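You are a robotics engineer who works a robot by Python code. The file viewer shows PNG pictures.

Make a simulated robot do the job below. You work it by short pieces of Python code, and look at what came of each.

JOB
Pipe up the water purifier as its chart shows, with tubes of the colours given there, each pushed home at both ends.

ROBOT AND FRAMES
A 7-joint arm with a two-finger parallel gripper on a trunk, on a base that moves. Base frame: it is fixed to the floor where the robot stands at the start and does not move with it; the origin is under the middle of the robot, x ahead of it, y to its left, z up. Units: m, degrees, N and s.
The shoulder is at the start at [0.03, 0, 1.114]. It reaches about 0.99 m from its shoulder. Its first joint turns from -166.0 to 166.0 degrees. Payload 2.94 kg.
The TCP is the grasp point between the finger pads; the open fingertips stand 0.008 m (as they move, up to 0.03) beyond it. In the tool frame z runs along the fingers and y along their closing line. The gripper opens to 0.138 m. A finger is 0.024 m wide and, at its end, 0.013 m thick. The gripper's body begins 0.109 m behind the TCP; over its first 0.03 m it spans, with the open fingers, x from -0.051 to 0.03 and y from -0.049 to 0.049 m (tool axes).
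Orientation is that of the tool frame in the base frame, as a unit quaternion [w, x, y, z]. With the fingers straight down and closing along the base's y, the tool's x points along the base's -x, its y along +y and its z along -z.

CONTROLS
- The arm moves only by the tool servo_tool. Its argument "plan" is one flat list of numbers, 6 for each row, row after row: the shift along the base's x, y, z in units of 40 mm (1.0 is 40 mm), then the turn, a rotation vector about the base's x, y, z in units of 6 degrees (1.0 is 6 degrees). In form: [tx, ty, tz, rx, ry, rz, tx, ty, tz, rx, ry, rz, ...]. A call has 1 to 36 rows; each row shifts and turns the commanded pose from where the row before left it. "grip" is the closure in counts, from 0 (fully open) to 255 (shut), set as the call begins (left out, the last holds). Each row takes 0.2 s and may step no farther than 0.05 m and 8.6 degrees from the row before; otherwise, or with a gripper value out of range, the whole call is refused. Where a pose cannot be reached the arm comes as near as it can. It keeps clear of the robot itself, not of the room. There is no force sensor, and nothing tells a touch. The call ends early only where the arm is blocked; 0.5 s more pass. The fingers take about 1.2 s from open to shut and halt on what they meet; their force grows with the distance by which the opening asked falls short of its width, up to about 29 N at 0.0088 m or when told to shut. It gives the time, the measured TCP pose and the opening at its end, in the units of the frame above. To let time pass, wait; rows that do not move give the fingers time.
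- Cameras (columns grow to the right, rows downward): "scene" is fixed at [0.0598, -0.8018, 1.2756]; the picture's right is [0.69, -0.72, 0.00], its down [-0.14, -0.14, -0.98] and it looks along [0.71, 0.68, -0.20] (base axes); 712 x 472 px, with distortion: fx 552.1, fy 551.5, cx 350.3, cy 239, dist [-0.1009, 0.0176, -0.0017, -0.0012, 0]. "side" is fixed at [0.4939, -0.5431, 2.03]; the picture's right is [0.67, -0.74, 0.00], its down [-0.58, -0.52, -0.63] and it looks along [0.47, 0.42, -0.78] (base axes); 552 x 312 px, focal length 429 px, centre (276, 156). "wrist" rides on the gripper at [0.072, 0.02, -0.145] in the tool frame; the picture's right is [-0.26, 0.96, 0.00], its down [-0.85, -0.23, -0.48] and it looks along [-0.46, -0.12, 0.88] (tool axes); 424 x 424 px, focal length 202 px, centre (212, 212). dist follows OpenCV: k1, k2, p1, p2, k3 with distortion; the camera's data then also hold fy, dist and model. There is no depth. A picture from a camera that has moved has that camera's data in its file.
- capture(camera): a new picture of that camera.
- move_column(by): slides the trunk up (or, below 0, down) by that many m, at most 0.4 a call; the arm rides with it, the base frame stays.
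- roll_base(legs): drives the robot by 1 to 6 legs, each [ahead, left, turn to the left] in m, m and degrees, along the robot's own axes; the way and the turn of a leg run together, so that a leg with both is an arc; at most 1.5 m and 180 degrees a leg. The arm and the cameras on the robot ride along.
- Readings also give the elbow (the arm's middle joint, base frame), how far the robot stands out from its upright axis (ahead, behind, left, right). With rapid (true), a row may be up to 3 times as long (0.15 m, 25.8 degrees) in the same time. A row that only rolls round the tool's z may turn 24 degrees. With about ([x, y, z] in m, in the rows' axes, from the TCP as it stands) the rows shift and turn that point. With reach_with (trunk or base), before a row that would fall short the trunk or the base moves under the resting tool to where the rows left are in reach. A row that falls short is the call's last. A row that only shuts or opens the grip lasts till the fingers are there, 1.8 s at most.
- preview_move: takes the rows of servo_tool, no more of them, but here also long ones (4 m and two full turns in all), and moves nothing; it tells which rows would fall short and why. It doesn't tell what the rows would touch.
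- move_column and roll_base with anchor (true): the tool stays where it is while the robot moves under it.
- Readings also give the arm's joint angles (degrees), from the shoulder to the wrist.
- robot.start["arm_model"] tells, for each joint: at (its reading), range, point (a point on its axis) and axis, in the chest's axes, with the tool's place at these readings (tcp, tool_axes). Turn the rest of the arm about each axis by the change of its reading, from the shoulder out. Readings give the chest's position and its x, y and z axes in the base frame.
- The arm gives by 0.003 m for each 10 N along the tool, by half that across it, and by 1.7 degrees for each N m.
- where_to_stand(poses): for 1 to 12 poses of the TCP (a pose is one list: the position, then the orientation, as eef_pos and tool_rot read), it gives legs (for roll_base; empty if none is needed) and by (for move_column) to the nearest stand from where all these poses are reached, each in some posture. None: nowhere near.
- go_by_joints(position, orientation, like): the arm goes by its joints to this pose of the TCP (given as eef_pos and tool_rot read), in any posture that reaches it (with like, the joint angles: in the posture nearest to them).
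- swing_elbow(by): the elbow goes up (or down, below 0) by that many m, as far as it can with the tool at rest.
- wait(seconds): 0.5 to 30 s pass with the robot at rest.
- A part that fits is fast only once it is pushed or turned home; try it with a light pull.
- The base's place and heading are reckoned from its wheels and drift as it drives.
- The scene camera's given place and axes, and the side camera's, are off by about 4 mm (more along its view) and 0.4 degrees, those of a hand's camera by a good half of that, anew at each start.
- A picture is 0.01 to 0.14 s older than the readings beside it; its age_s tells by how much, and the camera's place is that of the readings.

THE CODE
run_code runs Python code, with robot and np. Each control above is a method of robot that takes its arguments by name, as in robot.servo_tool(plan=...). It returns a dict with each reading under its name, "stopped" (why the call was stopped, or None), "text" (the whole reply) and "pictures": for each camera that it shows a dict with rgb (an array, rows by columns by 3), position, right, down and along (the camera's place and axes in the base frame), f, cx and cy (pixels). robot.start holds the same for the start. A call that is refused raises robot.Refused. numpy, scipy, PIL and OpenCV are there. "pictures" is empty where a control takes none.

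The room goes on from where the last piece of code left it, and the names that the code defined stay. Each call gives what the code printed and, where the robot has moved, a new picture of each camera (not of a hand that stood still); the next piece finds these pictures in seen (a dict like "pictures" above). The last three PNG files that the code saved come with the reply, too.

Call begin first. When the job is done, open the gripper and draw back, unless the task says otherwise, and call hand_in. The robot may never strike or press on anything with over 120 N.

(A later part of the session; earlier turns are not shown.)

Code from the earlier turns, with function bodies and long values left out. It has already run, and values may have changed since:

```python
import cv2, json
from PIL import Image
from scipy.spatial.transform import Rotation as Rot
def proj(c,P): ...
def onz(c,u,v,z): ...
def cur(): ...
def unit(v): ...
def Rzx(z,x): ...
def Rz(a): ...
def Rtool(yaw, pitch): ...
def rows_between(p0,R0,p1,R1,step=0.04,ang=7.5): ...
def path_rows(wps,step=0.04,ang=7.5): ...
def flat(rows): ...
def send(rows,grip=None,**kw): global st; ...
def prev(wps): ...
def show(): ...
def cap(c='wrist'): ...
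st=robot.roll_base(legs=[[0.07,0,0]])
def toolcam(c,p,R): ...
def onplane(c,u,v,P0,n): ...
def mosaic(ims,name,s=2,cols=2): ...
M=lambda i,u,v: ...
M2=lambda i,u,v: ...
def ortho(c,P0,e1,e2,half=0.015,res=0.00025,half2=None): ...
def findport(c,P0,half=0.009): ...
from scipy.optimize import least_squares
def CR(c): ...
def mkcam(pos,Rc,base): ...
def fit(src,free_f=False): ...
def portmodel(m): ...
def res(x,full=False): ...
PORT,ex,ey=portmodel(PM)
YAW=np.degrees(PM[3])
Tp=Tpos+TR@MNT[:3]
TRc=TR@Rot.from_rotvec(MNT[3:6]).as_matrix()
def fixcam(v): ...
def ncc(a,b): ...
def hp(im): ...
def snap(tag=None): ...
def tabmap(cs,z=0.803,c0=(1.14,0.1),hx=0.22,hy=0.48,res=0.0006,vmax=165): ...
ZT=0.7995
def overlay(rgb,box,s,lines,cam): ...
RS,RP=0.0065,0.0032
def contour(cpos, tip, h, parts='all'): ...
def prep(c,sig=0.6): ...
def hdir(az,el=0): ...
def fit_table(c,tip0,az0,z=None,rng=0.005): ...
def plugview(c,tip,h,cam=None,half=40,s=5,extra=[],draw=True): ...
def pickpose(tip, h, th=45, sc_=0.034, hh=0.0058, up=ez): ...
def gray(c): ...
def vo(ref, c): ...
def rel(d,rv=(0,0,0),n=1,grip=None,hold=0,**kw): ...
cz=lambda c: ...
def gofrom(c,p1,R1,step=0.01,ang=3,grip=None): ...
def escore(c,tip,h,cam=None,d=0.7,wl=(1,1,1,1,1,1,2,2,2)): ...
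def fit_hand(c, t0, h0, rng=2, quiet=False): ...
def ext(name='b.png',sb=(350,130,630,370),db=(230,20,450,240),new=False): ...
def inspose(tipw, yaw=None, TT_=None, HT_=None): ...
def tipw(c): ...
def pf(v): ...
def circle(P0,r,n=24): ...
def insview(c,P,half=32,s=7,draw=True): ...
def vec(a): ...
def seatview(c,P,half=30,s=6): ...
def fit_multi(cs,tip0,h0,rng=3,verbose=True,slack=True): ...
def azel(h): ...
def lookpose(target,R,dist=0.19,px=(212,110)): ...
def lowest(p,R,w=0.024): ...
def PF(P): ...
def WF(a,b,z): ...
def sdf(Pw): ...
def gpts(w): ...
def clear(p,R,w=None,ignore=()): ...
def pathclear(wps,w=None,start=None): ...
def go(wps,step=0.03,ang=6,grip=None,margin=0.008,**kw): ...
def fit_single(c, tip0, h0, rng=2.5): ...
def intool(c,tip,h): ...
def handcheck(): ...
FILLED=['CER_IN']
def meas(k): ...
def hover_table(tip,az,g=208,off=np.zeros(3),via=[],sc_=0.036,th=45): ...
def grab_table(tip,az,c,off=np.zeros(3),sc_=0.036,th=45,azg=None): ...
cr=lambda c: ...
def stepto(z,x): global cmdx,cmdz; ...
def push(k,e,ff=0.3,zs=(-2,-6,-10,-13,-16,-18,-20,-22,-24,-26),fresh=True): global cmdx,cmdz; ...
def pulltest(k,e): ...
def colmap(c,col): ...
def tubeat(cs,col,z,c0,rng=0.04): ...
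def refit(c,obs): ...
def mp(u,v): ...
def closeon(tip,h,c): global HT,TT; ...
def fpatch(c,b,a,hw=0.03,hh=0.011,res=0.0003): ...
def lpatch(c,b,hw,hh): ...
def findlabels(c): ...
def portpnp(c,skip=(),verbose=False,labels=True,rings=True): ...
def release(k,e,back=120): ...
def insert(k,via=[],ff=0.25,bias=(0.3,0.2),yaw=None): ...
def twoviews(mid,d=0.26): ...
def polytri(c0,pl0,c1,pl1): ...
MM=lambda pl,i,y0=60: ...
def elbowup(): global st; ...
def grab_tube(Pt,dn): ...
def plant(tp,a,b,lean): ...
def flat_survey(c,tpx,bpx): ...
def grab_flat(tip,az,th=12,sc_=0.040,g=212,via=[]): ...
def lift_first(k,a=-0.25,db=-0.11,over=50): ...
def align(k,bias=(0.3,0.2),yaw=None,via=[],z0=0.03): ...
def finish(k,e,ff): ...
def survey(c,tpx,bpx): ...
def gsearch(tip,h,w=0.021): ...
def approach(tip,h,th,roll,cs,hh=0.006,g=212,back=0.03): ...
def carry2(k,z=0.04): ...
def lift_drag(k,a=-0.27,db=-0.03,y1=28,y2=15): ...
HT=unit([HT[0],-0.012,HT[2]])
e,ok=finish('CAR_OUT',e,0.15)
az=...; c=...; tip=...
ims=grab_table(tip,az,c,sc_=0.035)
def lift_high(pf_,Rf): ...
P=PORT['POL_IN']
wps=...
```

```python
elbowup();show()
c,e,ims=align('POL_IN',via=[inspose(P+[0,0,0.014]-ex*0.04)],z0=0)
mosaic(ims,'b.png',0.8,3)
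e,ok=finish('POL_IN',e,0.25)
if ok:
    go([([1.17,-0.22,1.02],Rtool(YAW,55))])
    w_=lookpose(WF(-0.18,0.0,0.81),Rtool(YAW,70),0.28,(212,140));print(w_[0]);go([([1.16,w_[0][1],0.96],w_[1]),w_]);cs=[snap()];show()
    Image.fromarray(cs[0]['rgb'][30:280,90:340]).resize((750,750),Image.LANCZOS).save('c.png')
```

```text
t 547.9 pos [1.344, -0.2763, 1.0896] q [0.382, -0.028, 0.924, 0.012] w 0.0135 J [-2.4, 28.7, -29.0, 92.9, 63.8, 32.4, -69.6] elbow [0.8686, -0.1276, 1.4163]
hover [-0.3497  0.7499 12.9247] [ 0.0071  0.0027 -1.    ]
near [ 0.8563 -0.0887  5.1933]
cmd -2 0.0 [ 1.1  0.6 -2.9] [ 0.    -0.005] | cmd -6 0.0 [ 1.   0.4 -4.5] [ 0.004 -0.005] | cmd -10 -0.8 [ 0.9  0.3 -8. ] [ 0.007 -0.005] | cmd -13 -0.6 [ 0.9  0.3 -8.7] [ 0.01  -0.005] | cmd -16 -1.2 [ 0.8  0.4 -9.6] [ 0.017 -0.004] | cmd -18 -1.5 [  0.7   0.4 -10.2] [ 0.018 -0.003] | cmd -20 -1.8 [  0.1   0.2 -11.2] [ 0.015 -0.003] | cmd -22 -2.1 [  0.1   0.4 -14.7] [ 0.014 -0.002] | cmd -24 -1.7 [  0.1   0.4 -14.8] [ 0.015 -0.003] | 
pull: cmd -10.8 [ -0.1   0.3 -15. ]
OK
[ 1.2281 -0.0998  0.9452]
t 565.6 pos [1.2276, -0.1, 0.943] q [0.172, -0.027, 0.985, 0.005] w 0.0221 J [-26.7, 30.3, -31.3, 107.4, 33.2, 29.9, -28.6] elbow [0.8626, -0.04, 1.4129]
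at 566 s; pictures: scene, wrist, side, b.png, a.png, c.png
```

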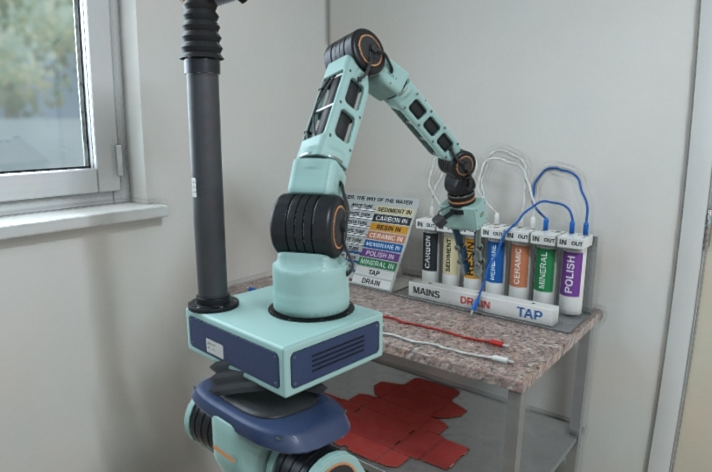

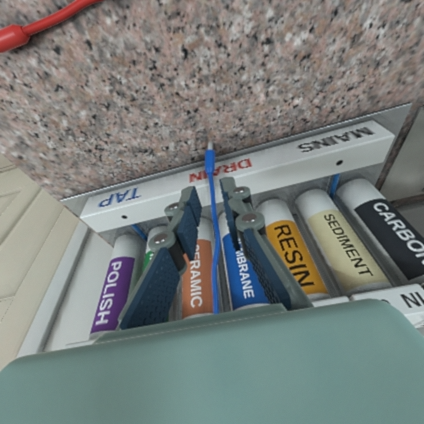

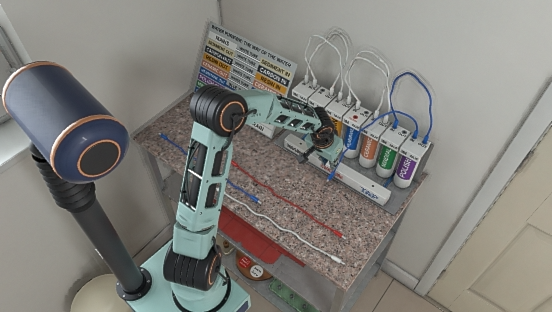

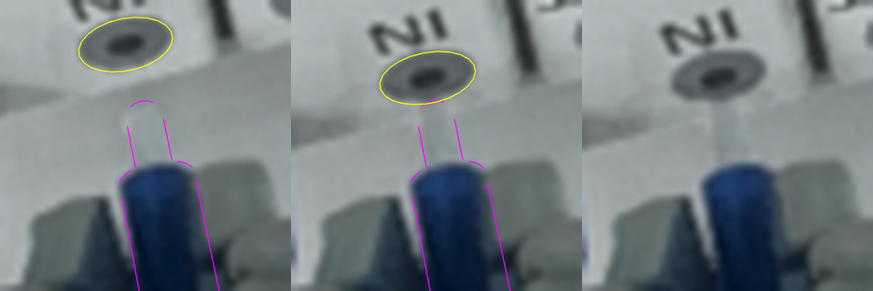

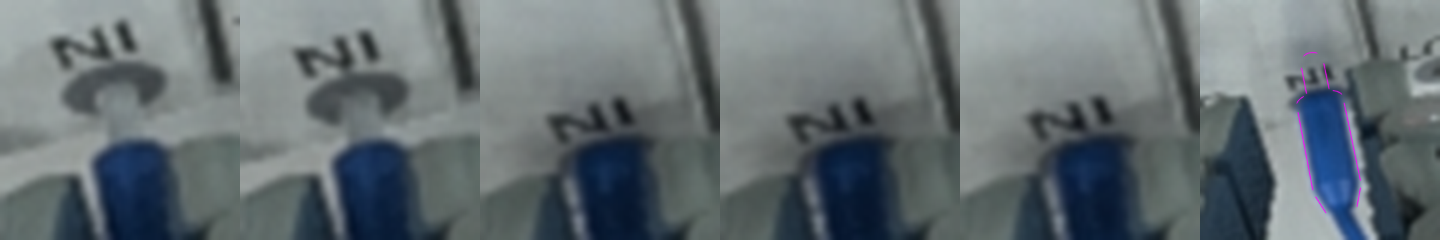

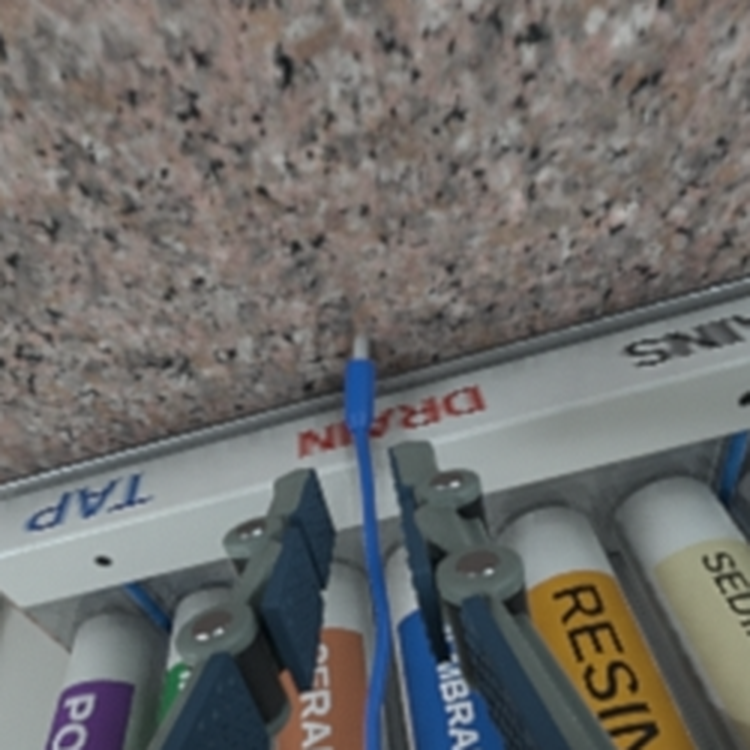

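```python
def survey(c,tpx,bpx,zbs=(0.806,0.815,0.825,0.835,0.842)):
    t0=onz(c,*tpx,ZT+0.004);mid=t0+ex*0.02+[0,0,0.012];out=[c]
    for px in[(105,160),(330,130)]:
        w_=lookpose(mid,Rtool(YAW,62),0.25,px)
        while clear(*w_)[0]<0.02:w_=(w_[0]+[-0.004,0,0.004],w_[1])
        p=cur()[0];go([([1.17,p[1],0.92],w_[1]),([1.17,w_[0][1],0.92],w_[1]),w_]);out.append(snap())
    best=None
    for zb in zbs:
        t_=onz(c,*tpx,max(0.801,0.806-(zb-0.806)*0.3));b0=onz(c,*bpx,zb);h0=unit(t_-b0)
        s_=sum(escore(q,t_,h0,d=1.5) for q in out)
        if best is None or s_>best[0]:best=(s_,t_,h0)
    t,h=fit_multi(out,best[1],best[2],rng=3);print(PF(t))
    mosaic([plugview(q,t,h,half=32) for q in out],'a.png',1,3)
    return out,t,h
cs,tip,h=survey(cs[0],(90+361/3-.5,30+335/3-.5),(90+359/3-.5,30+428/3-.5),zbs=(0.825,0.83,0.835,0.84,0.844))
gsearch(tip,h)
```

```text
multi [ 1.2521 -0.0925  0.8007] [-0.4301  0.1723 -0.8862] az 158.2 el -62.4 [np.float64(6.55), np.float64(6.52), np.float64(6.52)]
[[-0.1742 -0.0038  0.8007]]
(8, -30, np.float64(0.0403), np.float64(2.1), np.float64(9.4))
(10, -30, np.float64(0.0401), np.float64(2.2), np.float64(9.7))
(12, -30, np.float64(0.04), np.float64(2.2), np.float64(10.0))
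(15, -30, np.float64(0.0397), np.float64(2.3), np.float64(10.5))
(20, -30, np.float64(0.0391), np.float64(2.6), np.float64(11.3))
(25, -30, np.float64(0.0383), np.float64(2.9), np.float64(12.1))
(30, -30, np.float64(0.0373), np.float64(3.4), np.float64(12.8))
(35, -30, np.float64(0.0362), np.float64(3.8), np.float64(13.5))
(45, -30, 0.0345, np.float64(4.5), np.float64(15.7))
at 572 s; pictures: scene, wrist, side, a.png
```

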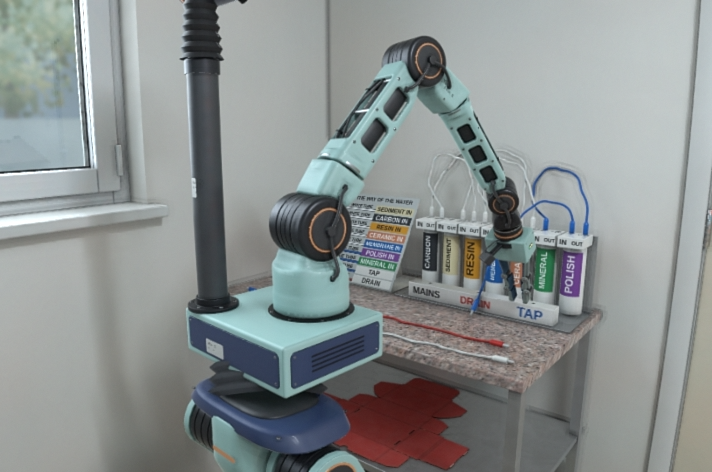

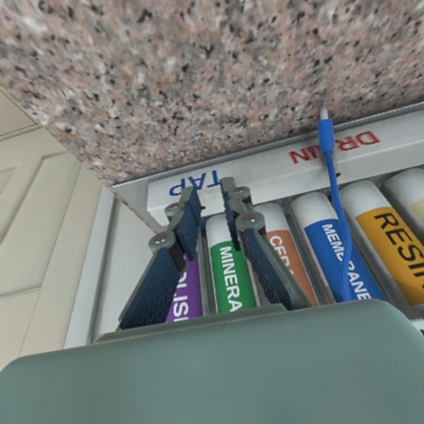

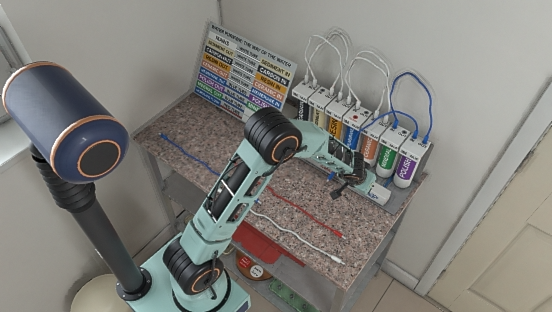

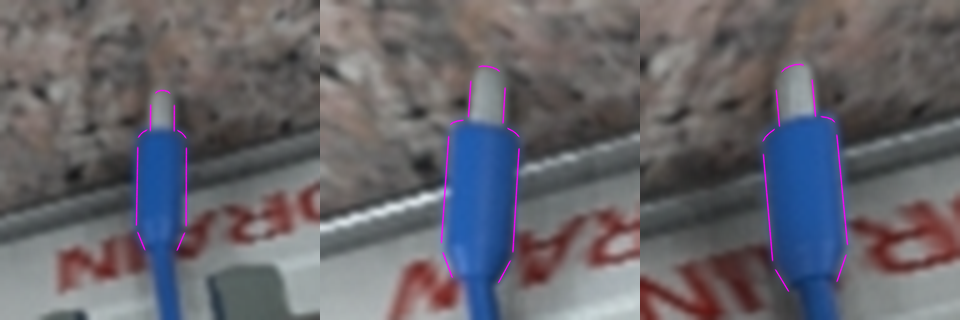

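```python
tip,h,c,ims=approach(tip,h,44,-29,cs,hh=0.0065)
t1,h1=intool(c,tip,h)
if abs(t1[1])<0.002 and abs(h1[1])<0.04:
    ims.append(closeon(tip,h,c));rel([0,0,0.025]-0.015*ex,n=4);ims.append(handcheck())
mosaic(ims,'a.png',1,4)
```

```text
multi [ 1.2522 -0.0925  0.8008] [-0.4266  0.1727 -0.8878] az 158.0 el -62.6 [np.float64(6.55), np.float64(6.55), np.float64(6.49), np.float64(6.89)]
(0.004271743045947574, 'bar', 4)
single [ 0.1751 -0.1758  0.4969] 6.75
single [-0.4466 -1.4397 -0.0534] 6.49
in tool [ 0.0175 -0.      0.0501] [ 0.7151 -0.0001  0.699 ] want [0.0177 0.     0.0496] [ 0.7193 -0.      0.6947]
width 0.0129
hand fit [-0.1221 -0.7058 -1.2885] 6.954115512904949
[ 0.0174 -0.0005  0.05  ] [ 0.715  -0.0199  0.6988]
hand fit [ 0.0222 -0.0741 -0.6712] 6.918090455356075
width 0.0129
at 579 s; pictures: scene, wrist, side, a.png
```

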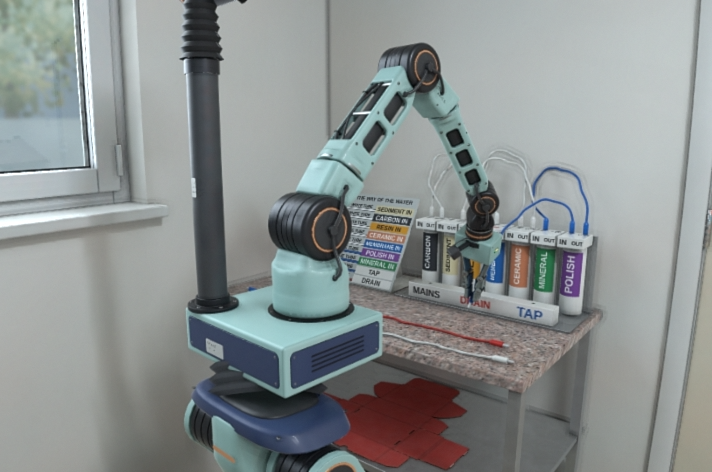

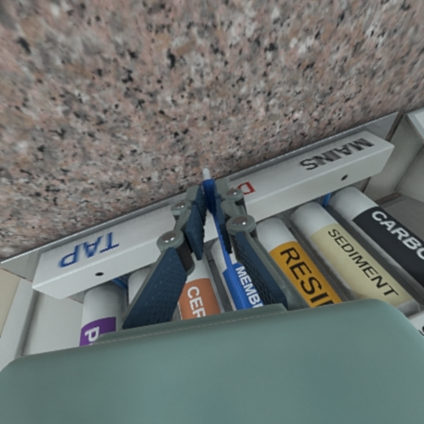

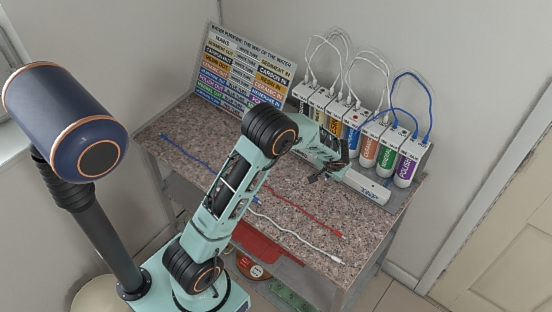

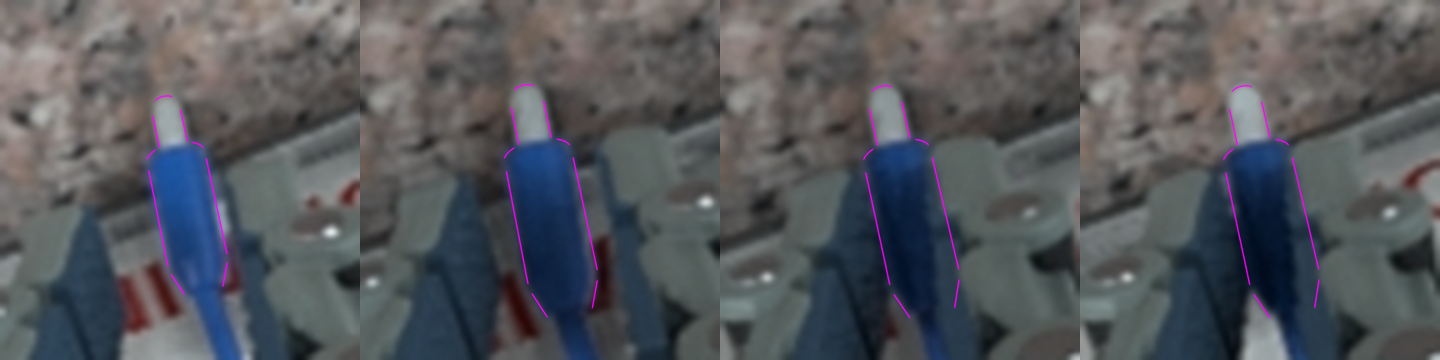

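```python
def carry2(k,z=0.04):
    P=PORT[k];p,R=cur();yaw0=np.degrees(np.arctan2(-R[0,1],R[1,1]));pf_,Rf=inspose(P+[0,0,z]-ex*0.14)
    pit=np.degrees(np.arctan2(-R[2,2],R[:,2]@hdir(yaw0)))
    wps=[(p+[-0.02,0,0.05],Rtool(yaw0*0.6,min(pit,82))),([1.215,(p[1]+pf_[1])/2,1.0],Rtool(0,52)),(pf_,Rf),inspose(P+[0,0,0.02]-ex*0.04)]
    print(prev(wps),pathclear(wps),clear(*inspose(P+[0,0,-0.0145])))
    go(wps,step=0.02,ang=4);show()
    return handcheck()
HT=unit([HT[0],-0.012,HT[2]])
i0=carry2('MEM_OUT')
c,e,ims=align('MEM_OUT',z0=0)
mosaic([cv2.resize(i0,(364,364))]+ims,'a.png',1,4)
```

```text
every row is in reach (0.023240824365835504, 'bar', 4) (0.0030172043911962376, 'heads', 17)
t 584.2 pos [1.3653, -0.0981, 1.0812] q [0.389, -0.024, 0.921, 0.017] w 0.0129 J [-13.5, 26.1, -16.3, 96.3, 36.2, 15.0, -33.0] elbow [0.8527, -0.0817, 1.4234]
hand fit [-0.7031  0.033  -0.7775] 6.17116108442581
width 0.0129
hover [-1.7104 -0.1297 13.0221] [ 0.0046 -0.001  -1.    ]
near [1.4758 0.1897 4.154 ]
near [-0.0234  0.474   3.9228]
at 587 s; pictures: scene, wrist, side, a.png
```

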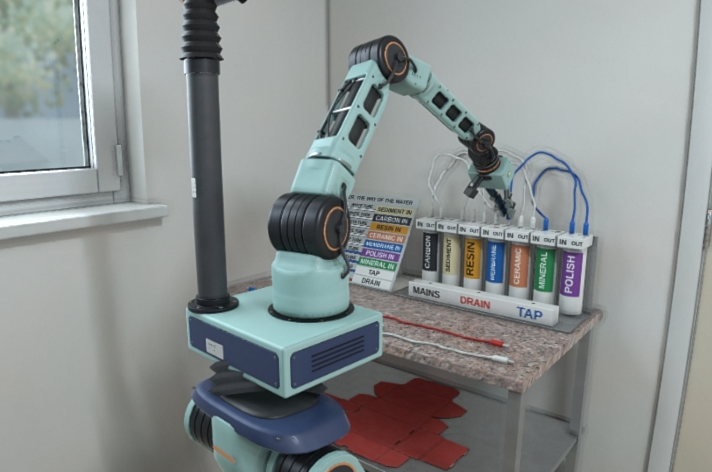

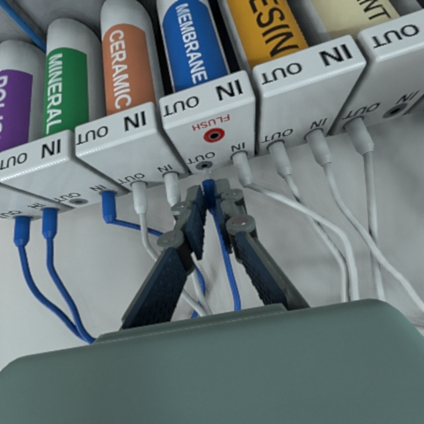

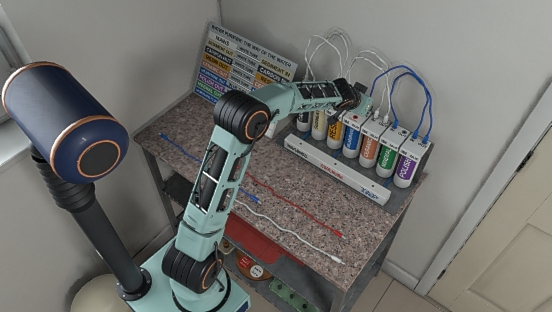

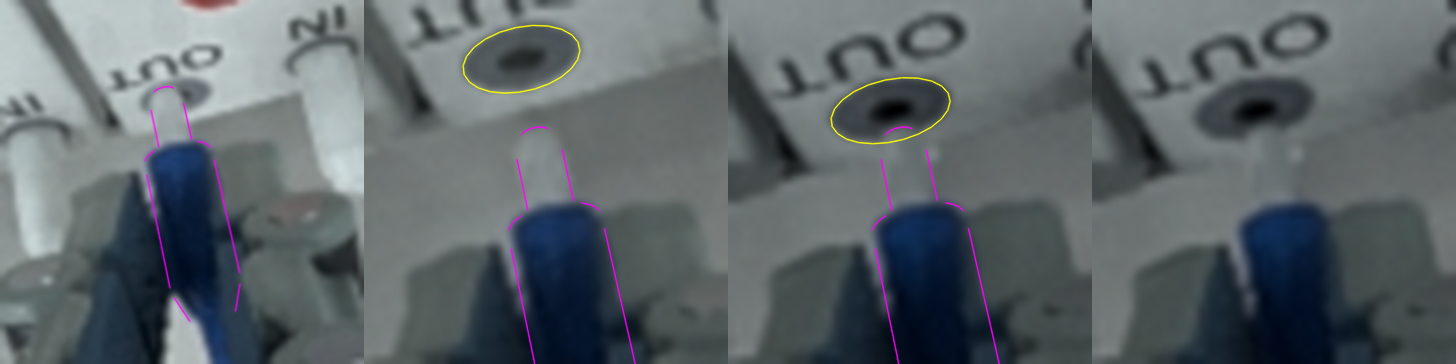

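```python
e,ok=finish('MEM_OUT',e,0.25)
if ok:
    go([([1.15,-0.1,1.05],Rtool(YAW,60))]);TV=[]
    for pos in([1.12,-0.18,0.95],[1.10,0.05,0.95],[1.09,0.3,0.95]):
        go([(pos,Rtool(4,98))]);TV.append(snap())
    Image.fromarray(tabmap(TV,c0=(1.11,0.1),hx=0.19,res=0.0007)).save('b.png')
```

```text
cmd -2 0.0 [ 0.1  0.9 -0.9] [-0.002  0.005] | cmd -6 0.0 [ 0.   0.1 -3.3] [0.001 0.003] | cmd -10 -1.0 [ 0.2  0.2 -6.8] [0.005 0.003] | cmd -13 -0.9 [ 0.2  0.2 -7.7] [0.009 0.003] | cmd -16 -1.4 [ 0.1  0.1 -8.7] [0.015 0.003] | cmd -18 -1.7 [-0.1  0.1 -9. ] [0.017 0.003] | cmd -20 -2.1 [-0.1  0.1 -9.6] [0.02  0.003] | cmd -22 -2.5 [ -0.5   0.  -13.7] [0.016 0.003] | cmd -24 -2.0 [ -0.4   0.  -13.8] [0.019 0.003] | 
pull: cmd -9.8 [ -0.8   0.1 -13.8]
OK
at 605 s; pictures: scene, wrist, side, a.png, b.png
```

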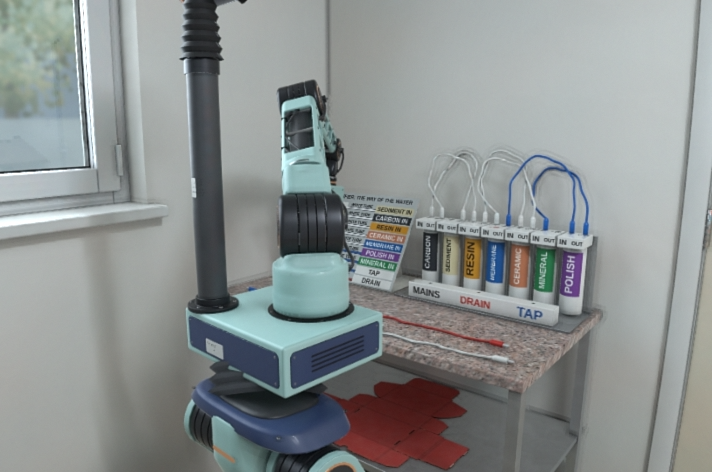

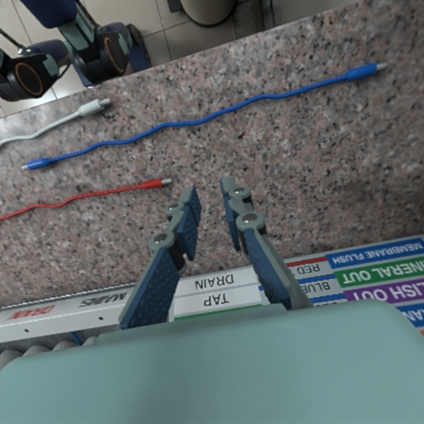

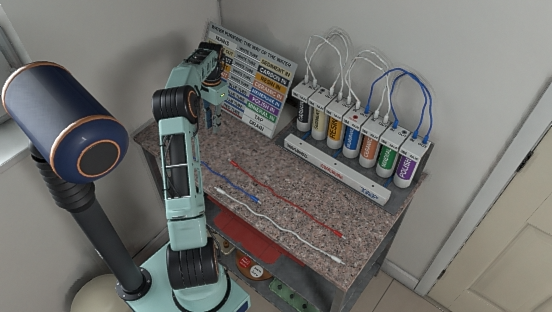

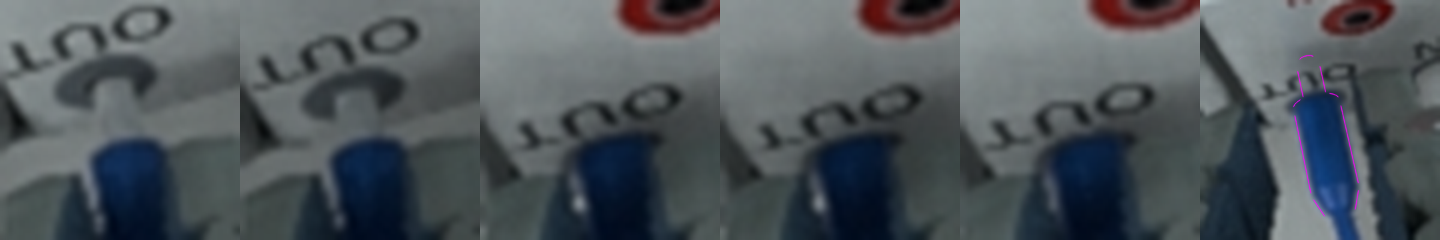

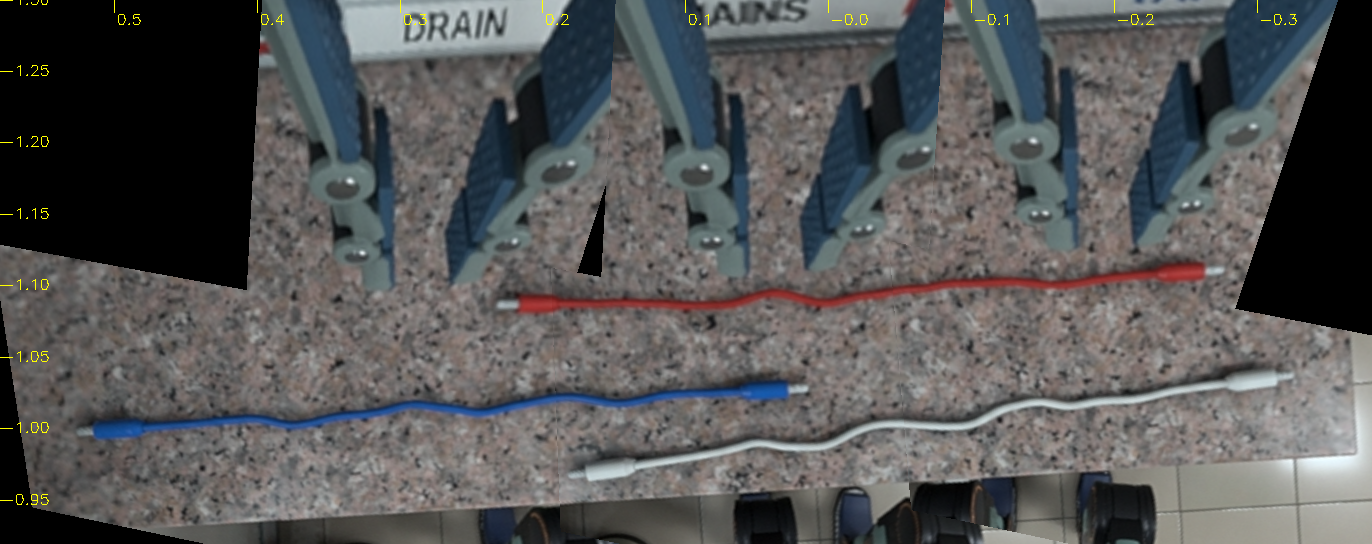

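```python
go([([1.08,0.2,0.98],Rtool(40,100))]);elbowup()
tip,az,c=hover_table([1.028,0.014],-88,g=212,via=[([1.05,0.1,0.96],Rtool(80,120))],sc_=0.035);show()
Image.fromarray(plugview(c,tip,hdir(az),half=36)).save('b.png')
```

```text
table fit [1.029  0.0158 0.806 ] -86.9874609152922 6.769561650236475
t 610.6 pos [1.0265, 0.0608, 0.8526] q [0.268, 0.663, -0.643, 0.274] w 0.0225 J [-56.2, 50.1, -12.3, 98.4, -23.5, 67.3, -30.6] elbow [0.8412, 0.1239, 1.3197]
at 611 s; pictures: scene, wrist, side, b.png
```

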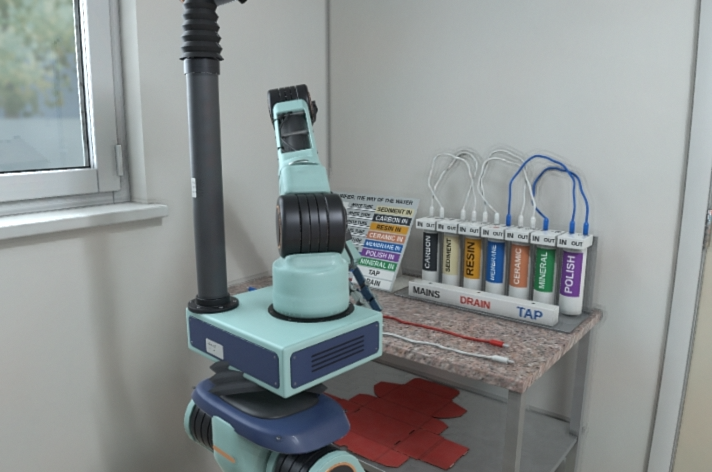

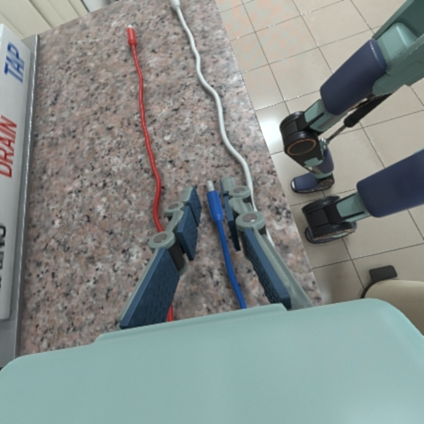

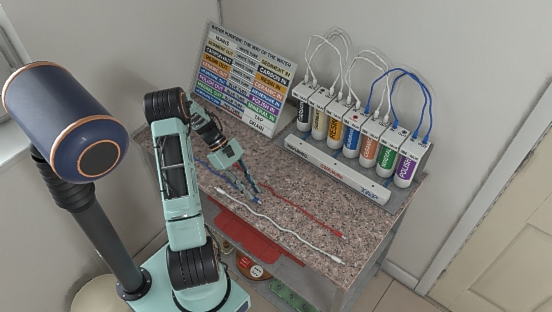

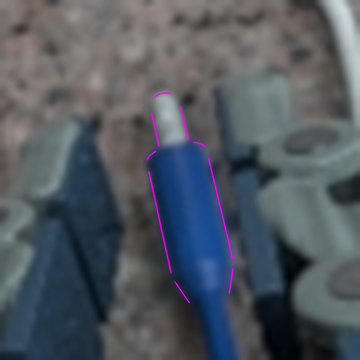

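```python
ims=grab_table(tip,az,c,sc_=0.035)
lift_high(*inspose(WF(-0.30,0.17,1.14),YAW+58))
rel([0,0,0],hold=5)
wps=[inspose(WF(-0.29,0.15,1.08),YAW+58),inspose(WF(-0.27,0.02,0.98),YAW+50),inspose(WF(-0.25,-0.15,0.90),YAW+25),inspose(PORT['TAP']+[0,0,0.04]-ex*0.05)]
print(prev(wps));go(wps,step=0.015,ang=4);show()
ims.append(handcheck());mosaic(ims,'a.png',1,4)
ext(new=True,sb=(340,130,620,370),db=(210,40,430,240))
```

```text
(0.20090091460229476, 'bar', 38)
near [ 0.0134 -0.0002  0.054 ] corner 0.005482802070406301
down (array([0.0172, 0.0009, 0.0507]), array([0.7074, 0.0028, 0.7068])) corner 0.00046861567114830915
width 0.0135
hand fit [-0.5791 -0.1933 -0.1773] 7.482090291007673
[0.0168 0.0001 0.0502] [ 0.7074 -0.0026  0.7068]
corner closed 1.1117961508544383e-05
hand fit [-0.2617  0.1683  0.0278] 6.851825003945039
width 0.0135
every row is in reach
t 621.3 pos [1.1051, 0.0541, 1.1852] q [0.328, -0.47, 0.797, 0.192] w 0.0135 J [-22.6, -4.8, -20.3, 116.1, 47.2, 52.7, -83.8] elbow [0.674, -0.1275, 1.4761]
every row is in reach
t 630.4 pos [1.2372, -0.2397, 0.9368] q [0.385, -0.025, 0.923, 0.012] w 0.0135 J [-9.5, 32.1, -33.5, 123.1, 120.3, 33.5, -128.7] elbow [0.8841, -0.0991, 1.4066]
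hand fit [ 0.6298 -0.9093  0.1478] 6.647899148141169
width 0.0135
at 631 s; pictures: scene, wrist, side, a.png, b.png
```

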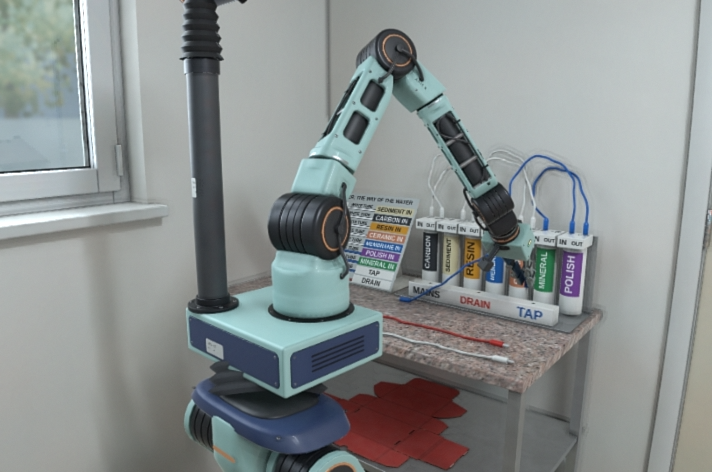

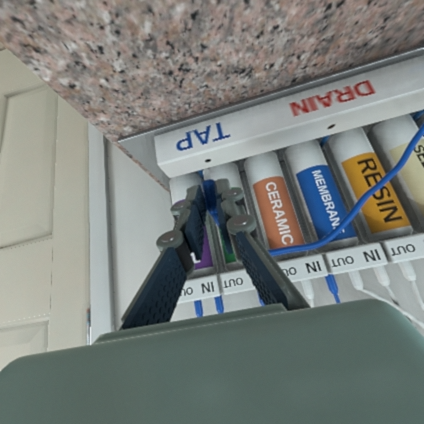

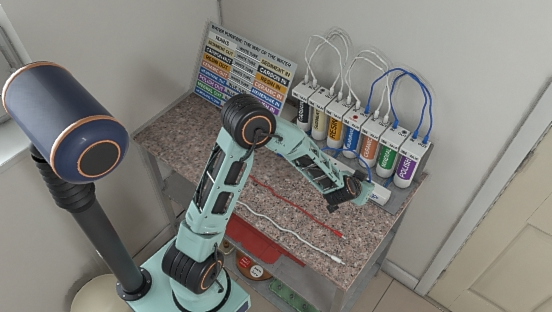

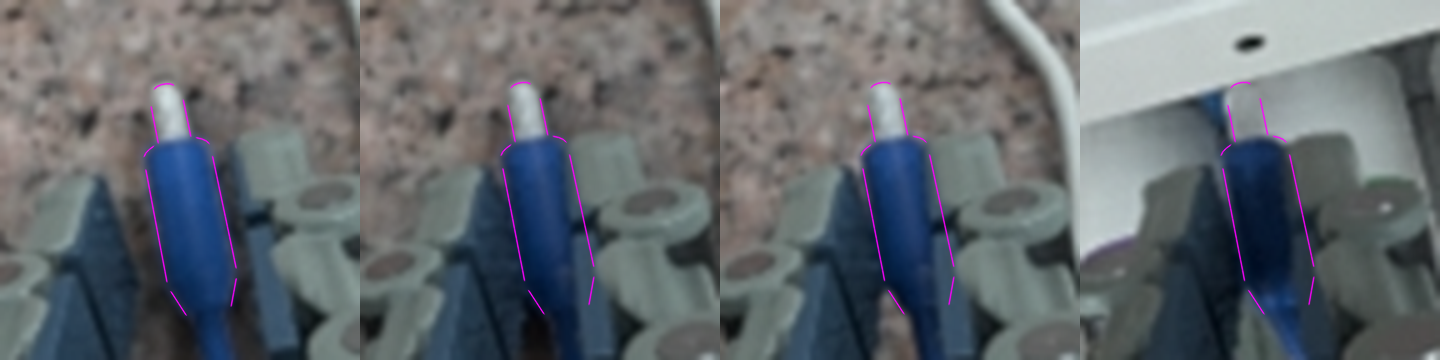

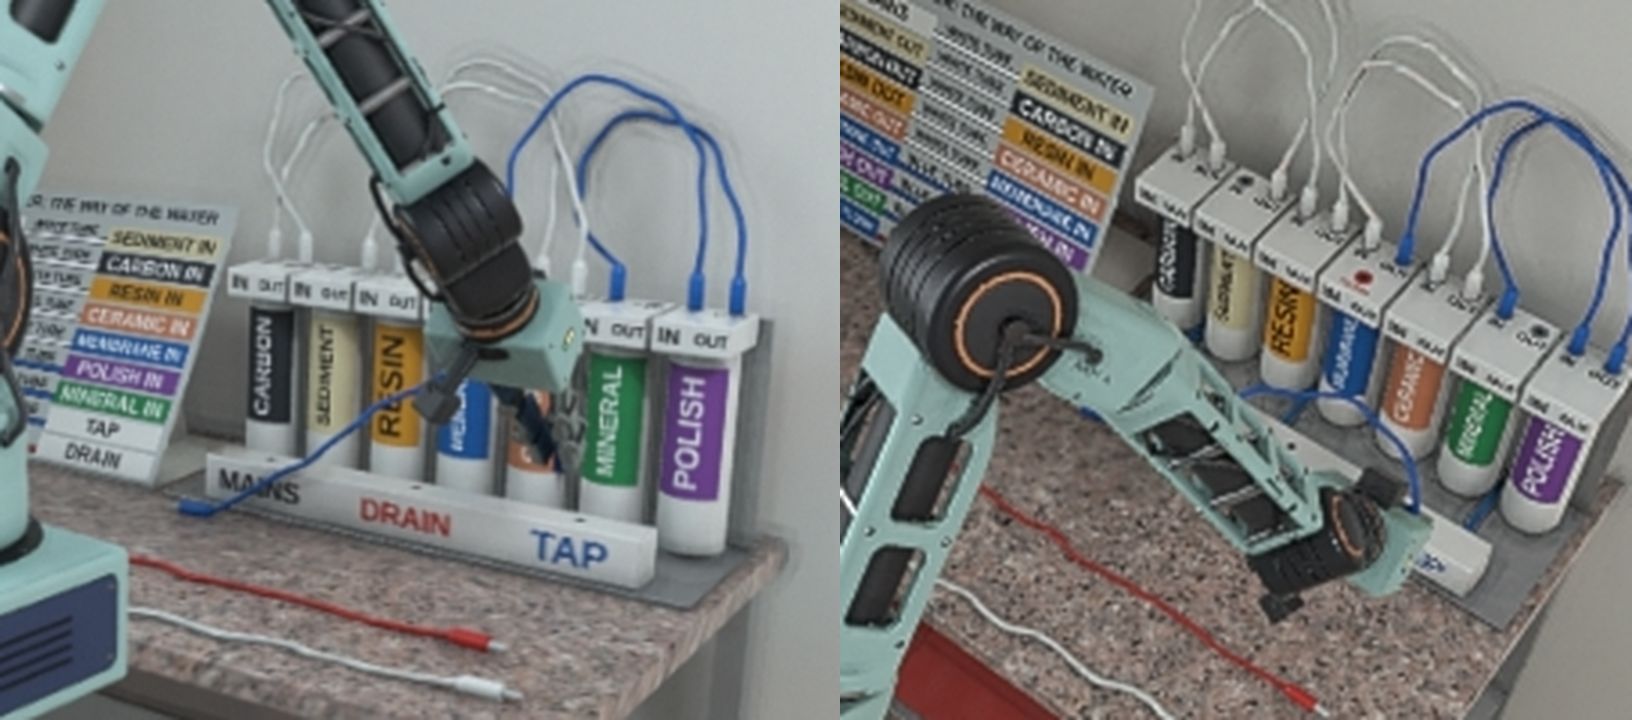

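```python
def track(ref,c):
    g0,g1=gray(ref),gray(c);Rc=CR(ref);uu,vv=np.meshgrid(np.arange(424),np.arange(424))
    D=np.stack([(uu-212)/202,(vv-212)/202,np.ones_like(uu)],-1)@Rc.T;o_=ref['position']
    Pt=o_+D*((ZT-o_[2])/np.minimum(D[...,2],-1e-3))[...,None];Qt=PF(Pt.reshape(-1,3)).reshape(424,424,3)
    a0=PF(o_)[0,0];Pb=o_+D*((-0.149-a0)/np.maximum(D@ex,1e-3))[...,None];Qb=PF(Pb.reshape(-1,3)).reshape(424,424,3)
    mt=(Qt[...,0]<-0.16)&(Qt[...,0]>-0.42)&(Qt[...,1]>-0.255)&(Qt[...,1]<0.6)&(vv<160)&(vv>8)
    mb=(Qb[...,2]>0.81)&(Qb[...,2]<0.845)&(abs(Qb[...,1])<0.2)&(vv<175)
    X=[];U=[]
    for m,Pm,n in((mt,Pt,120),(mb,Pb,60)):
        p0=cv2.goodFeaturesToTrack(g0,n,0.05,4,mask=m.astype(np.uint8))
        if p0 is None:continue
        p0=p0[:,0];X.append(Pm[p0[:,1].astype(int),p0[:,0].astype(int)]);U.append(p0)
    X=np.vstack(X);p0=np.vstack(U).astype(np.float32);p1=proj(c,X).astype(np.float32)
    p1,ok,_=cv2.calcOpticalFlowPyrLK(g0,g1,p0,p1,winSize=(9,9),maxLevel=1,flags=cv2.OPTFLOW_USE_INITIAL_FLOW);ok=ok[:,0]>0;X,p1=X[ok],p1[ok]
    def mk(x):
        R=Rot.from_rotvec(x[3:]).as_matrix()@c['R'];p=c['p']+x[:3];o=mkcam(p+R@Tp,R@TRc,c);o['p'],o['R']=p,R;return o
    s_=least_squares(lambda x:np.r_[(proj(mk(x),X)-p1).ravel()/0.3,x[:3]/0.001,x[3:]/0.002],np.zeros(6),loss='cauchy',x_scale=1e-3)
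    o=mk(s_.x);o['err']=np.median(abs(s_.fun[:-6]))*0.3;o['dx']=s_.x[:3]*1e3;return o
BREF={}
def meas(k):
    if k in('MAINS','DRAIN','TAP'):
        c=snap()
        if k not in BREF:BREF[k]=c=portpnp(c,skip=FILLED,verbose=True)
        else:c=track(BREF[k],c)
    else:c=portpnp(snap(),skip=FILLED+[k])
    return c,pf(tipw(c)-PORT[k])
c,e,ims=align('TAP',z0=0.03);print(c['err'],c['dx'])
mosaic(ims,'a.png',1,3)
```

```text
pnp 2 1 [-0.2525  0.1363  0.1949] res 0.07835444844479866
hover [ 0.3738  0.0078 12.3927] [ 0.0072  0.0004 -1.    ]
near [-0.3479  0.4818  3.6096]
near [ 0.0407 -0.0659  3.6126]
0.047743572078090324 [-0.7849  0.9289  0.8077]
at 634 s; pictures: scene, wrist, side, a.png
```

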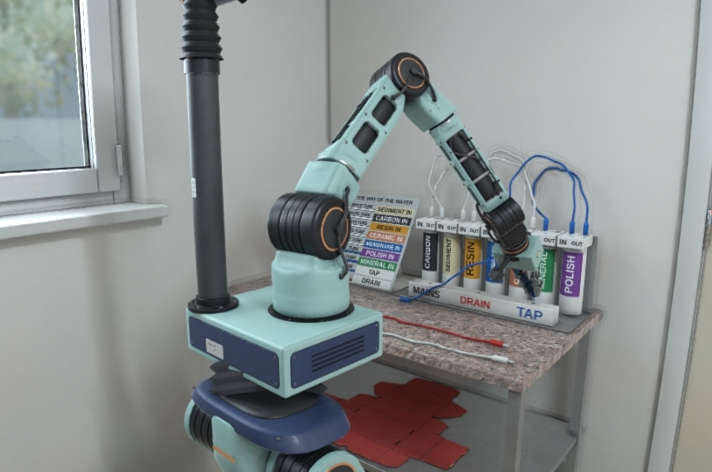

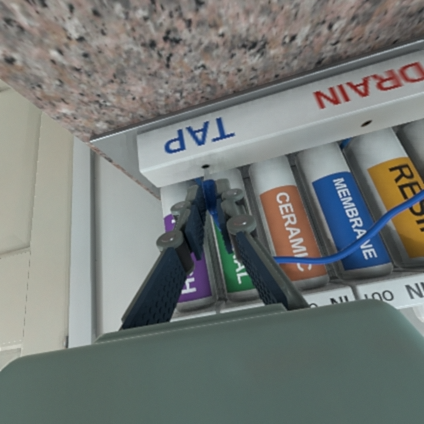

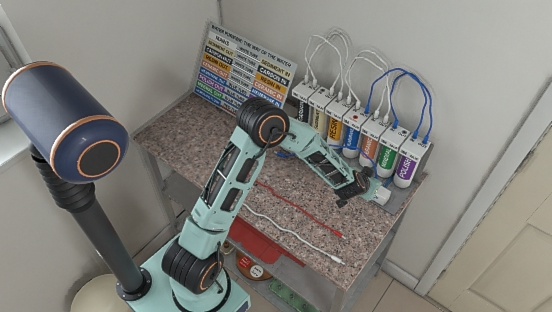

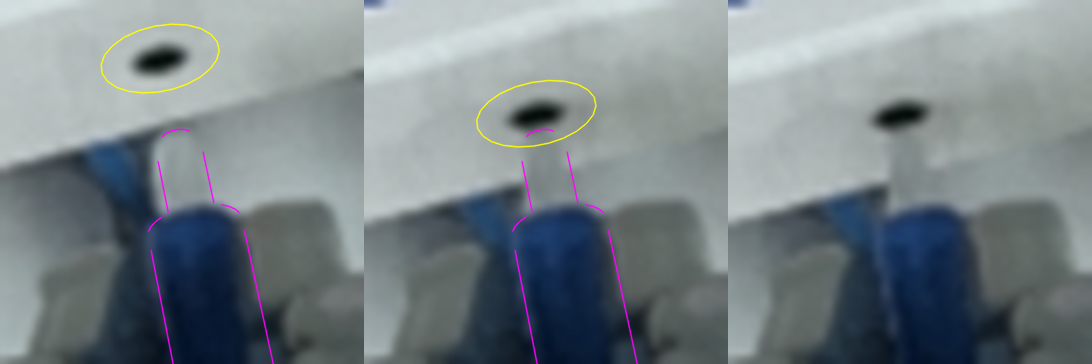

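```python
e,ok=finish('TAP',e,0.25)
if ok:
    go([([1.10,-0.2,0.99],Rtool(YAW,60))]);elbowup()
    go([([1.12,0.08,0.97],Rtool(-40,85))]);show()
    cs=[snap()];ext(new=True,sb=(340,130,620,370),db=(210,40,430,240))
```

```text
cmd -2 0.0 [ 0.3 -0.3 -1.9] [-0.004  0.001] | cmd -6 0.0 [ 0.3 -0.1 -4. ] [-0.     0.002] | cmd -10 -0.9 [ 0.3 -0.  -7.3] [0.001 0.002] | cmd -13 -0.8 [ 0.2 -0.  -8.3] [0.007 0.001] | cmd -16 -1.3 [ 0.3 -0.  -9.3] [0.011 0.003] | cmd -18 -1.6 [  0.2  -0.  -11.6] [0.015 0.004] | cmd -20 -1.5 [  0.2  -0.1 -13.4] [0.013 0.004] | cmd -22 -1.5 [  0.2  -0.  -13.7] [0.017 0.003] | 
pull: cmd -9.7 [ -0.3   0.1 -14. ]
OK
t 649.0 pos [1.1181, 0.0822, 0.9683] q [0.04, 0.341, 0.939, -0.013] w 0.0221 J [-65.2, 34.7, -51.7, 102.4, 27.8, 54.9, 42.9] elbow [0.7873, 0.0721, 1.3991]
at 649 s; pictures: scene, wrist, side, a.png, b.png
```

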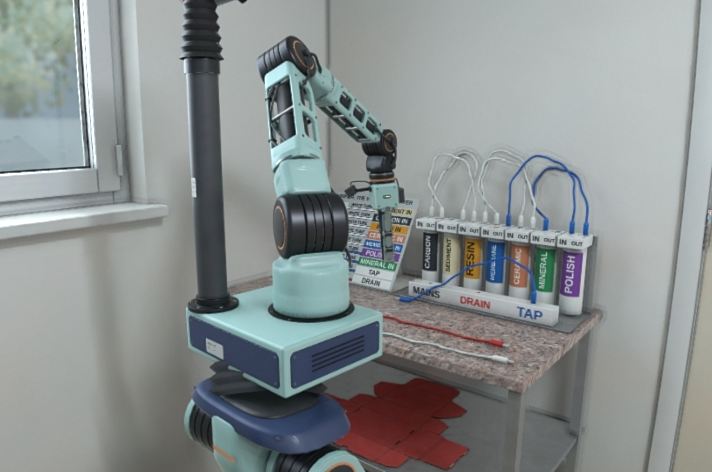

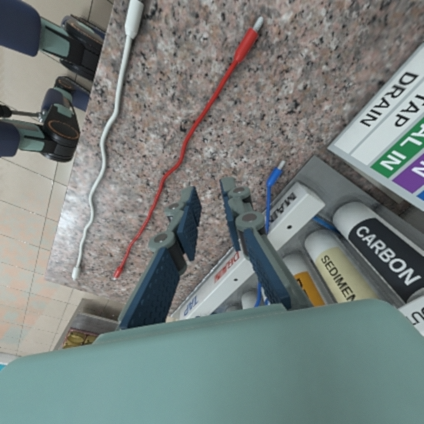

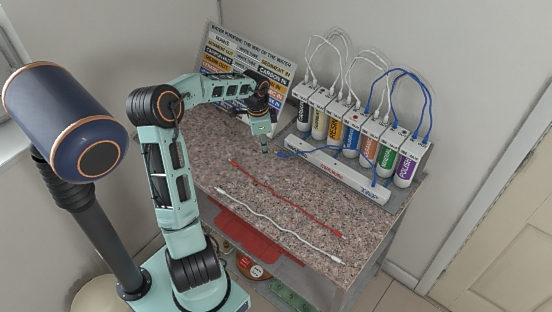

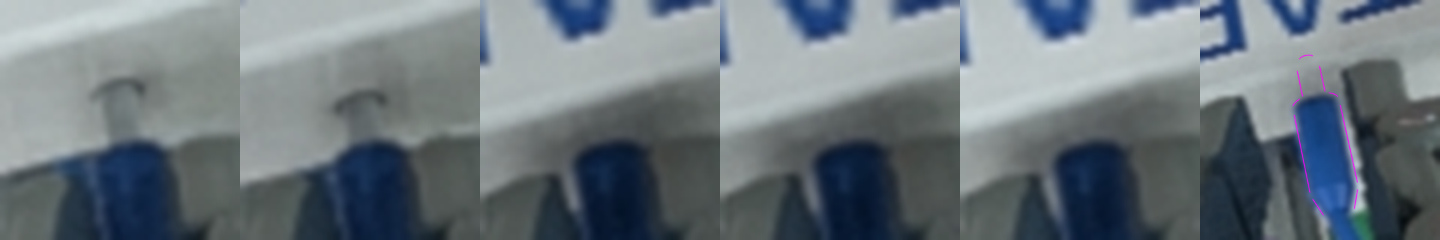

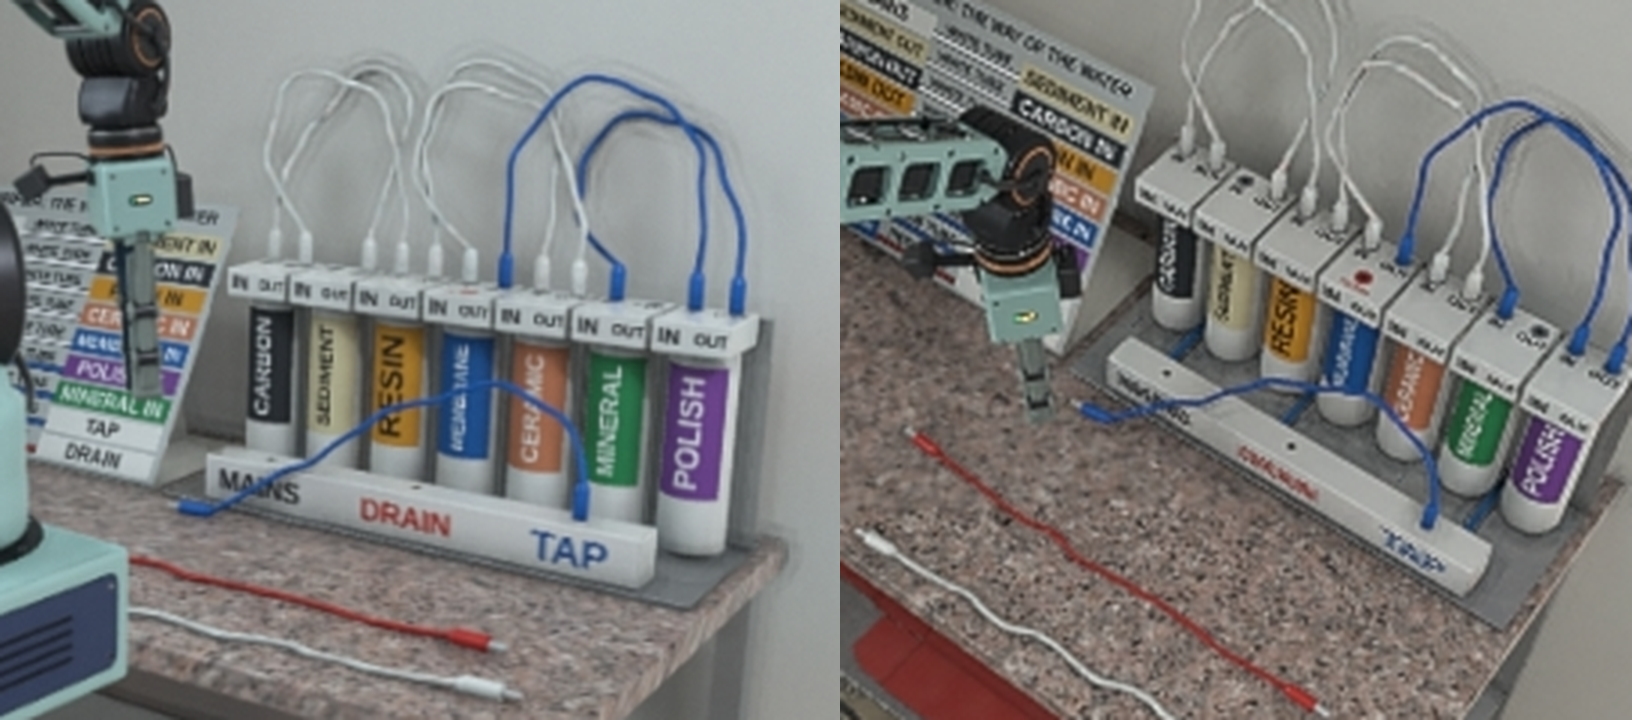

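```python
t0=onz(cs[0],283.5,160.5,ZT+RS);b0=onz(cs[0],269,185.5,ZT+RS);az=azel(unit(t0-b0))[0];print(PF(t0),az,np.linalg.norm(t0-b0))
for th in(25,30,35):print(th,clear(*pickpose(t0,hdir(az),th,0.038,0.006),0.023,ignore=['table']))
tip,az,c=hover_table(t0,az,g=212,via=[([1.17,0.12,0.95],Rtool(-75,105))],sc_=0.038,th=30);show()
Image.fromarray(plugview(c,tip,hdir(az),half=36)).save('b.png')
```

```text
[[-0.1894  0.2227  0.806 ]] 104.39081327420858 0.04486770256171721
25 (-0.0032553655806052875, 'bar', 64)
30 (-0.004383806509961179, 'bar', 65)
35 (-0.006628332763952448, 'bar', 65)
Traceback (most recent call last):
  File "code103", line 4, in <module>
    tip,az,c=hover_table(t0,az,g=212,via=[([1.17,0.12,0.95],Rtool(-75,105))],sc_=0.038,th=30);show()
             ~~~~~~~~~~~^^^^^^^^^^^^^^^^^^^^^^^^^^^^^^^^^^^^^^^^^^^^^^^^^^^^^^^^^^^^^^^^^^^^^
  File "code41", line 4, in hover_table
    go(via+[(pp+[-0.015,0,0.09],Rp),(pp+off+[0,0,0.022],Rp)],grip=g,margin=0.003)
    ~~^^^^^^^^^^^^^^^^^^^^^^^^^^^^^^^^^^^^^^^^^^^^^^^^^^^^^^^^^^^^^^^^^^^^^^^^^^^
  File "code34", line 38, in go
    if wc[0]<m:raise RuntimeError('clearance %s'%(wc,))
               ^^^^^^^^^^^^^^^^^^^^^^^^^^^^^^^^^^^^^^^^
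RuntimeError: clearance (-0.0006856126148948368, 'bar', 64)
at 649 s; pictures: none, as the robot has not moved
```

```python
print(clear(*pickpose(t0,hdir(az),0,0.011,0.005),0.022,ignore=['table']))
tip,az,c=hover_table(t0,az,g=214,via=[([1.17,0.14,0.95],Rtool(-70,90))],sc_=0.011,th=0);show()
ims=[plugview(c,tip,hdir(az),half=36)]
pp,Rp=pickpose(tip,hdir(az),0,0.011,0.0045);cl=clear(pp,Rp,ignore=['table']);print(cl);assert cl[0]>0.003
gofrom(c,pp,Rp,step=0.006)
rel([0,0,0],grip=250,hold=1);print(st['gripper_width']);ims.append(plugview(snap(),tip,hdir(az),half=36))
rel(vec([-32,5,1]),n=6)
rel([0,0,0],grip=212,hold=1);rel([0,0,0.025],n=3)
c=snap();tip,az,q=fit_table(c,tip+vec([-32,5,0]),az,rng=0.0075);print(PF(tip),az,q);ims.append(plugview(c,tip,hdir(az),half=36))
mosaic(ims,'a.png',1,3)
for th in(25,30,35):print(th,clear(*pickpose(tip,hdir(az),th,0.038,0.006),0.023,ignore=['table']))
```

```text
(0.009564046515271202, 'bar', 64)
table fit [1.2239 0.133  0.806 ] 101.7077517746544 5.626407288049291
t 651.7 pos [1.2229, 0.1322, 0.852] q [-0.001, 0.613, 0.79, 0.0] w 0.0221 J [-50.2, 62.2, -46.9, 73.8, 46.4, 63.4, 73.7] elbow [0.9003, 0.1196, 1.2601]
(0.00869027309484527, 'bar', 64)
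0.0063
[[-0.222   0.2262  0.806 ]] 103.61900452565762 5.808227012634462
25 (0.02875821229307591, 'bar', 65)
30 (0.027656071682800633, 'bar', 65)
35 (0.026687588342774973, 'bar', 65)
at 657 s; pictures: scene, wrist, side, a.png
```

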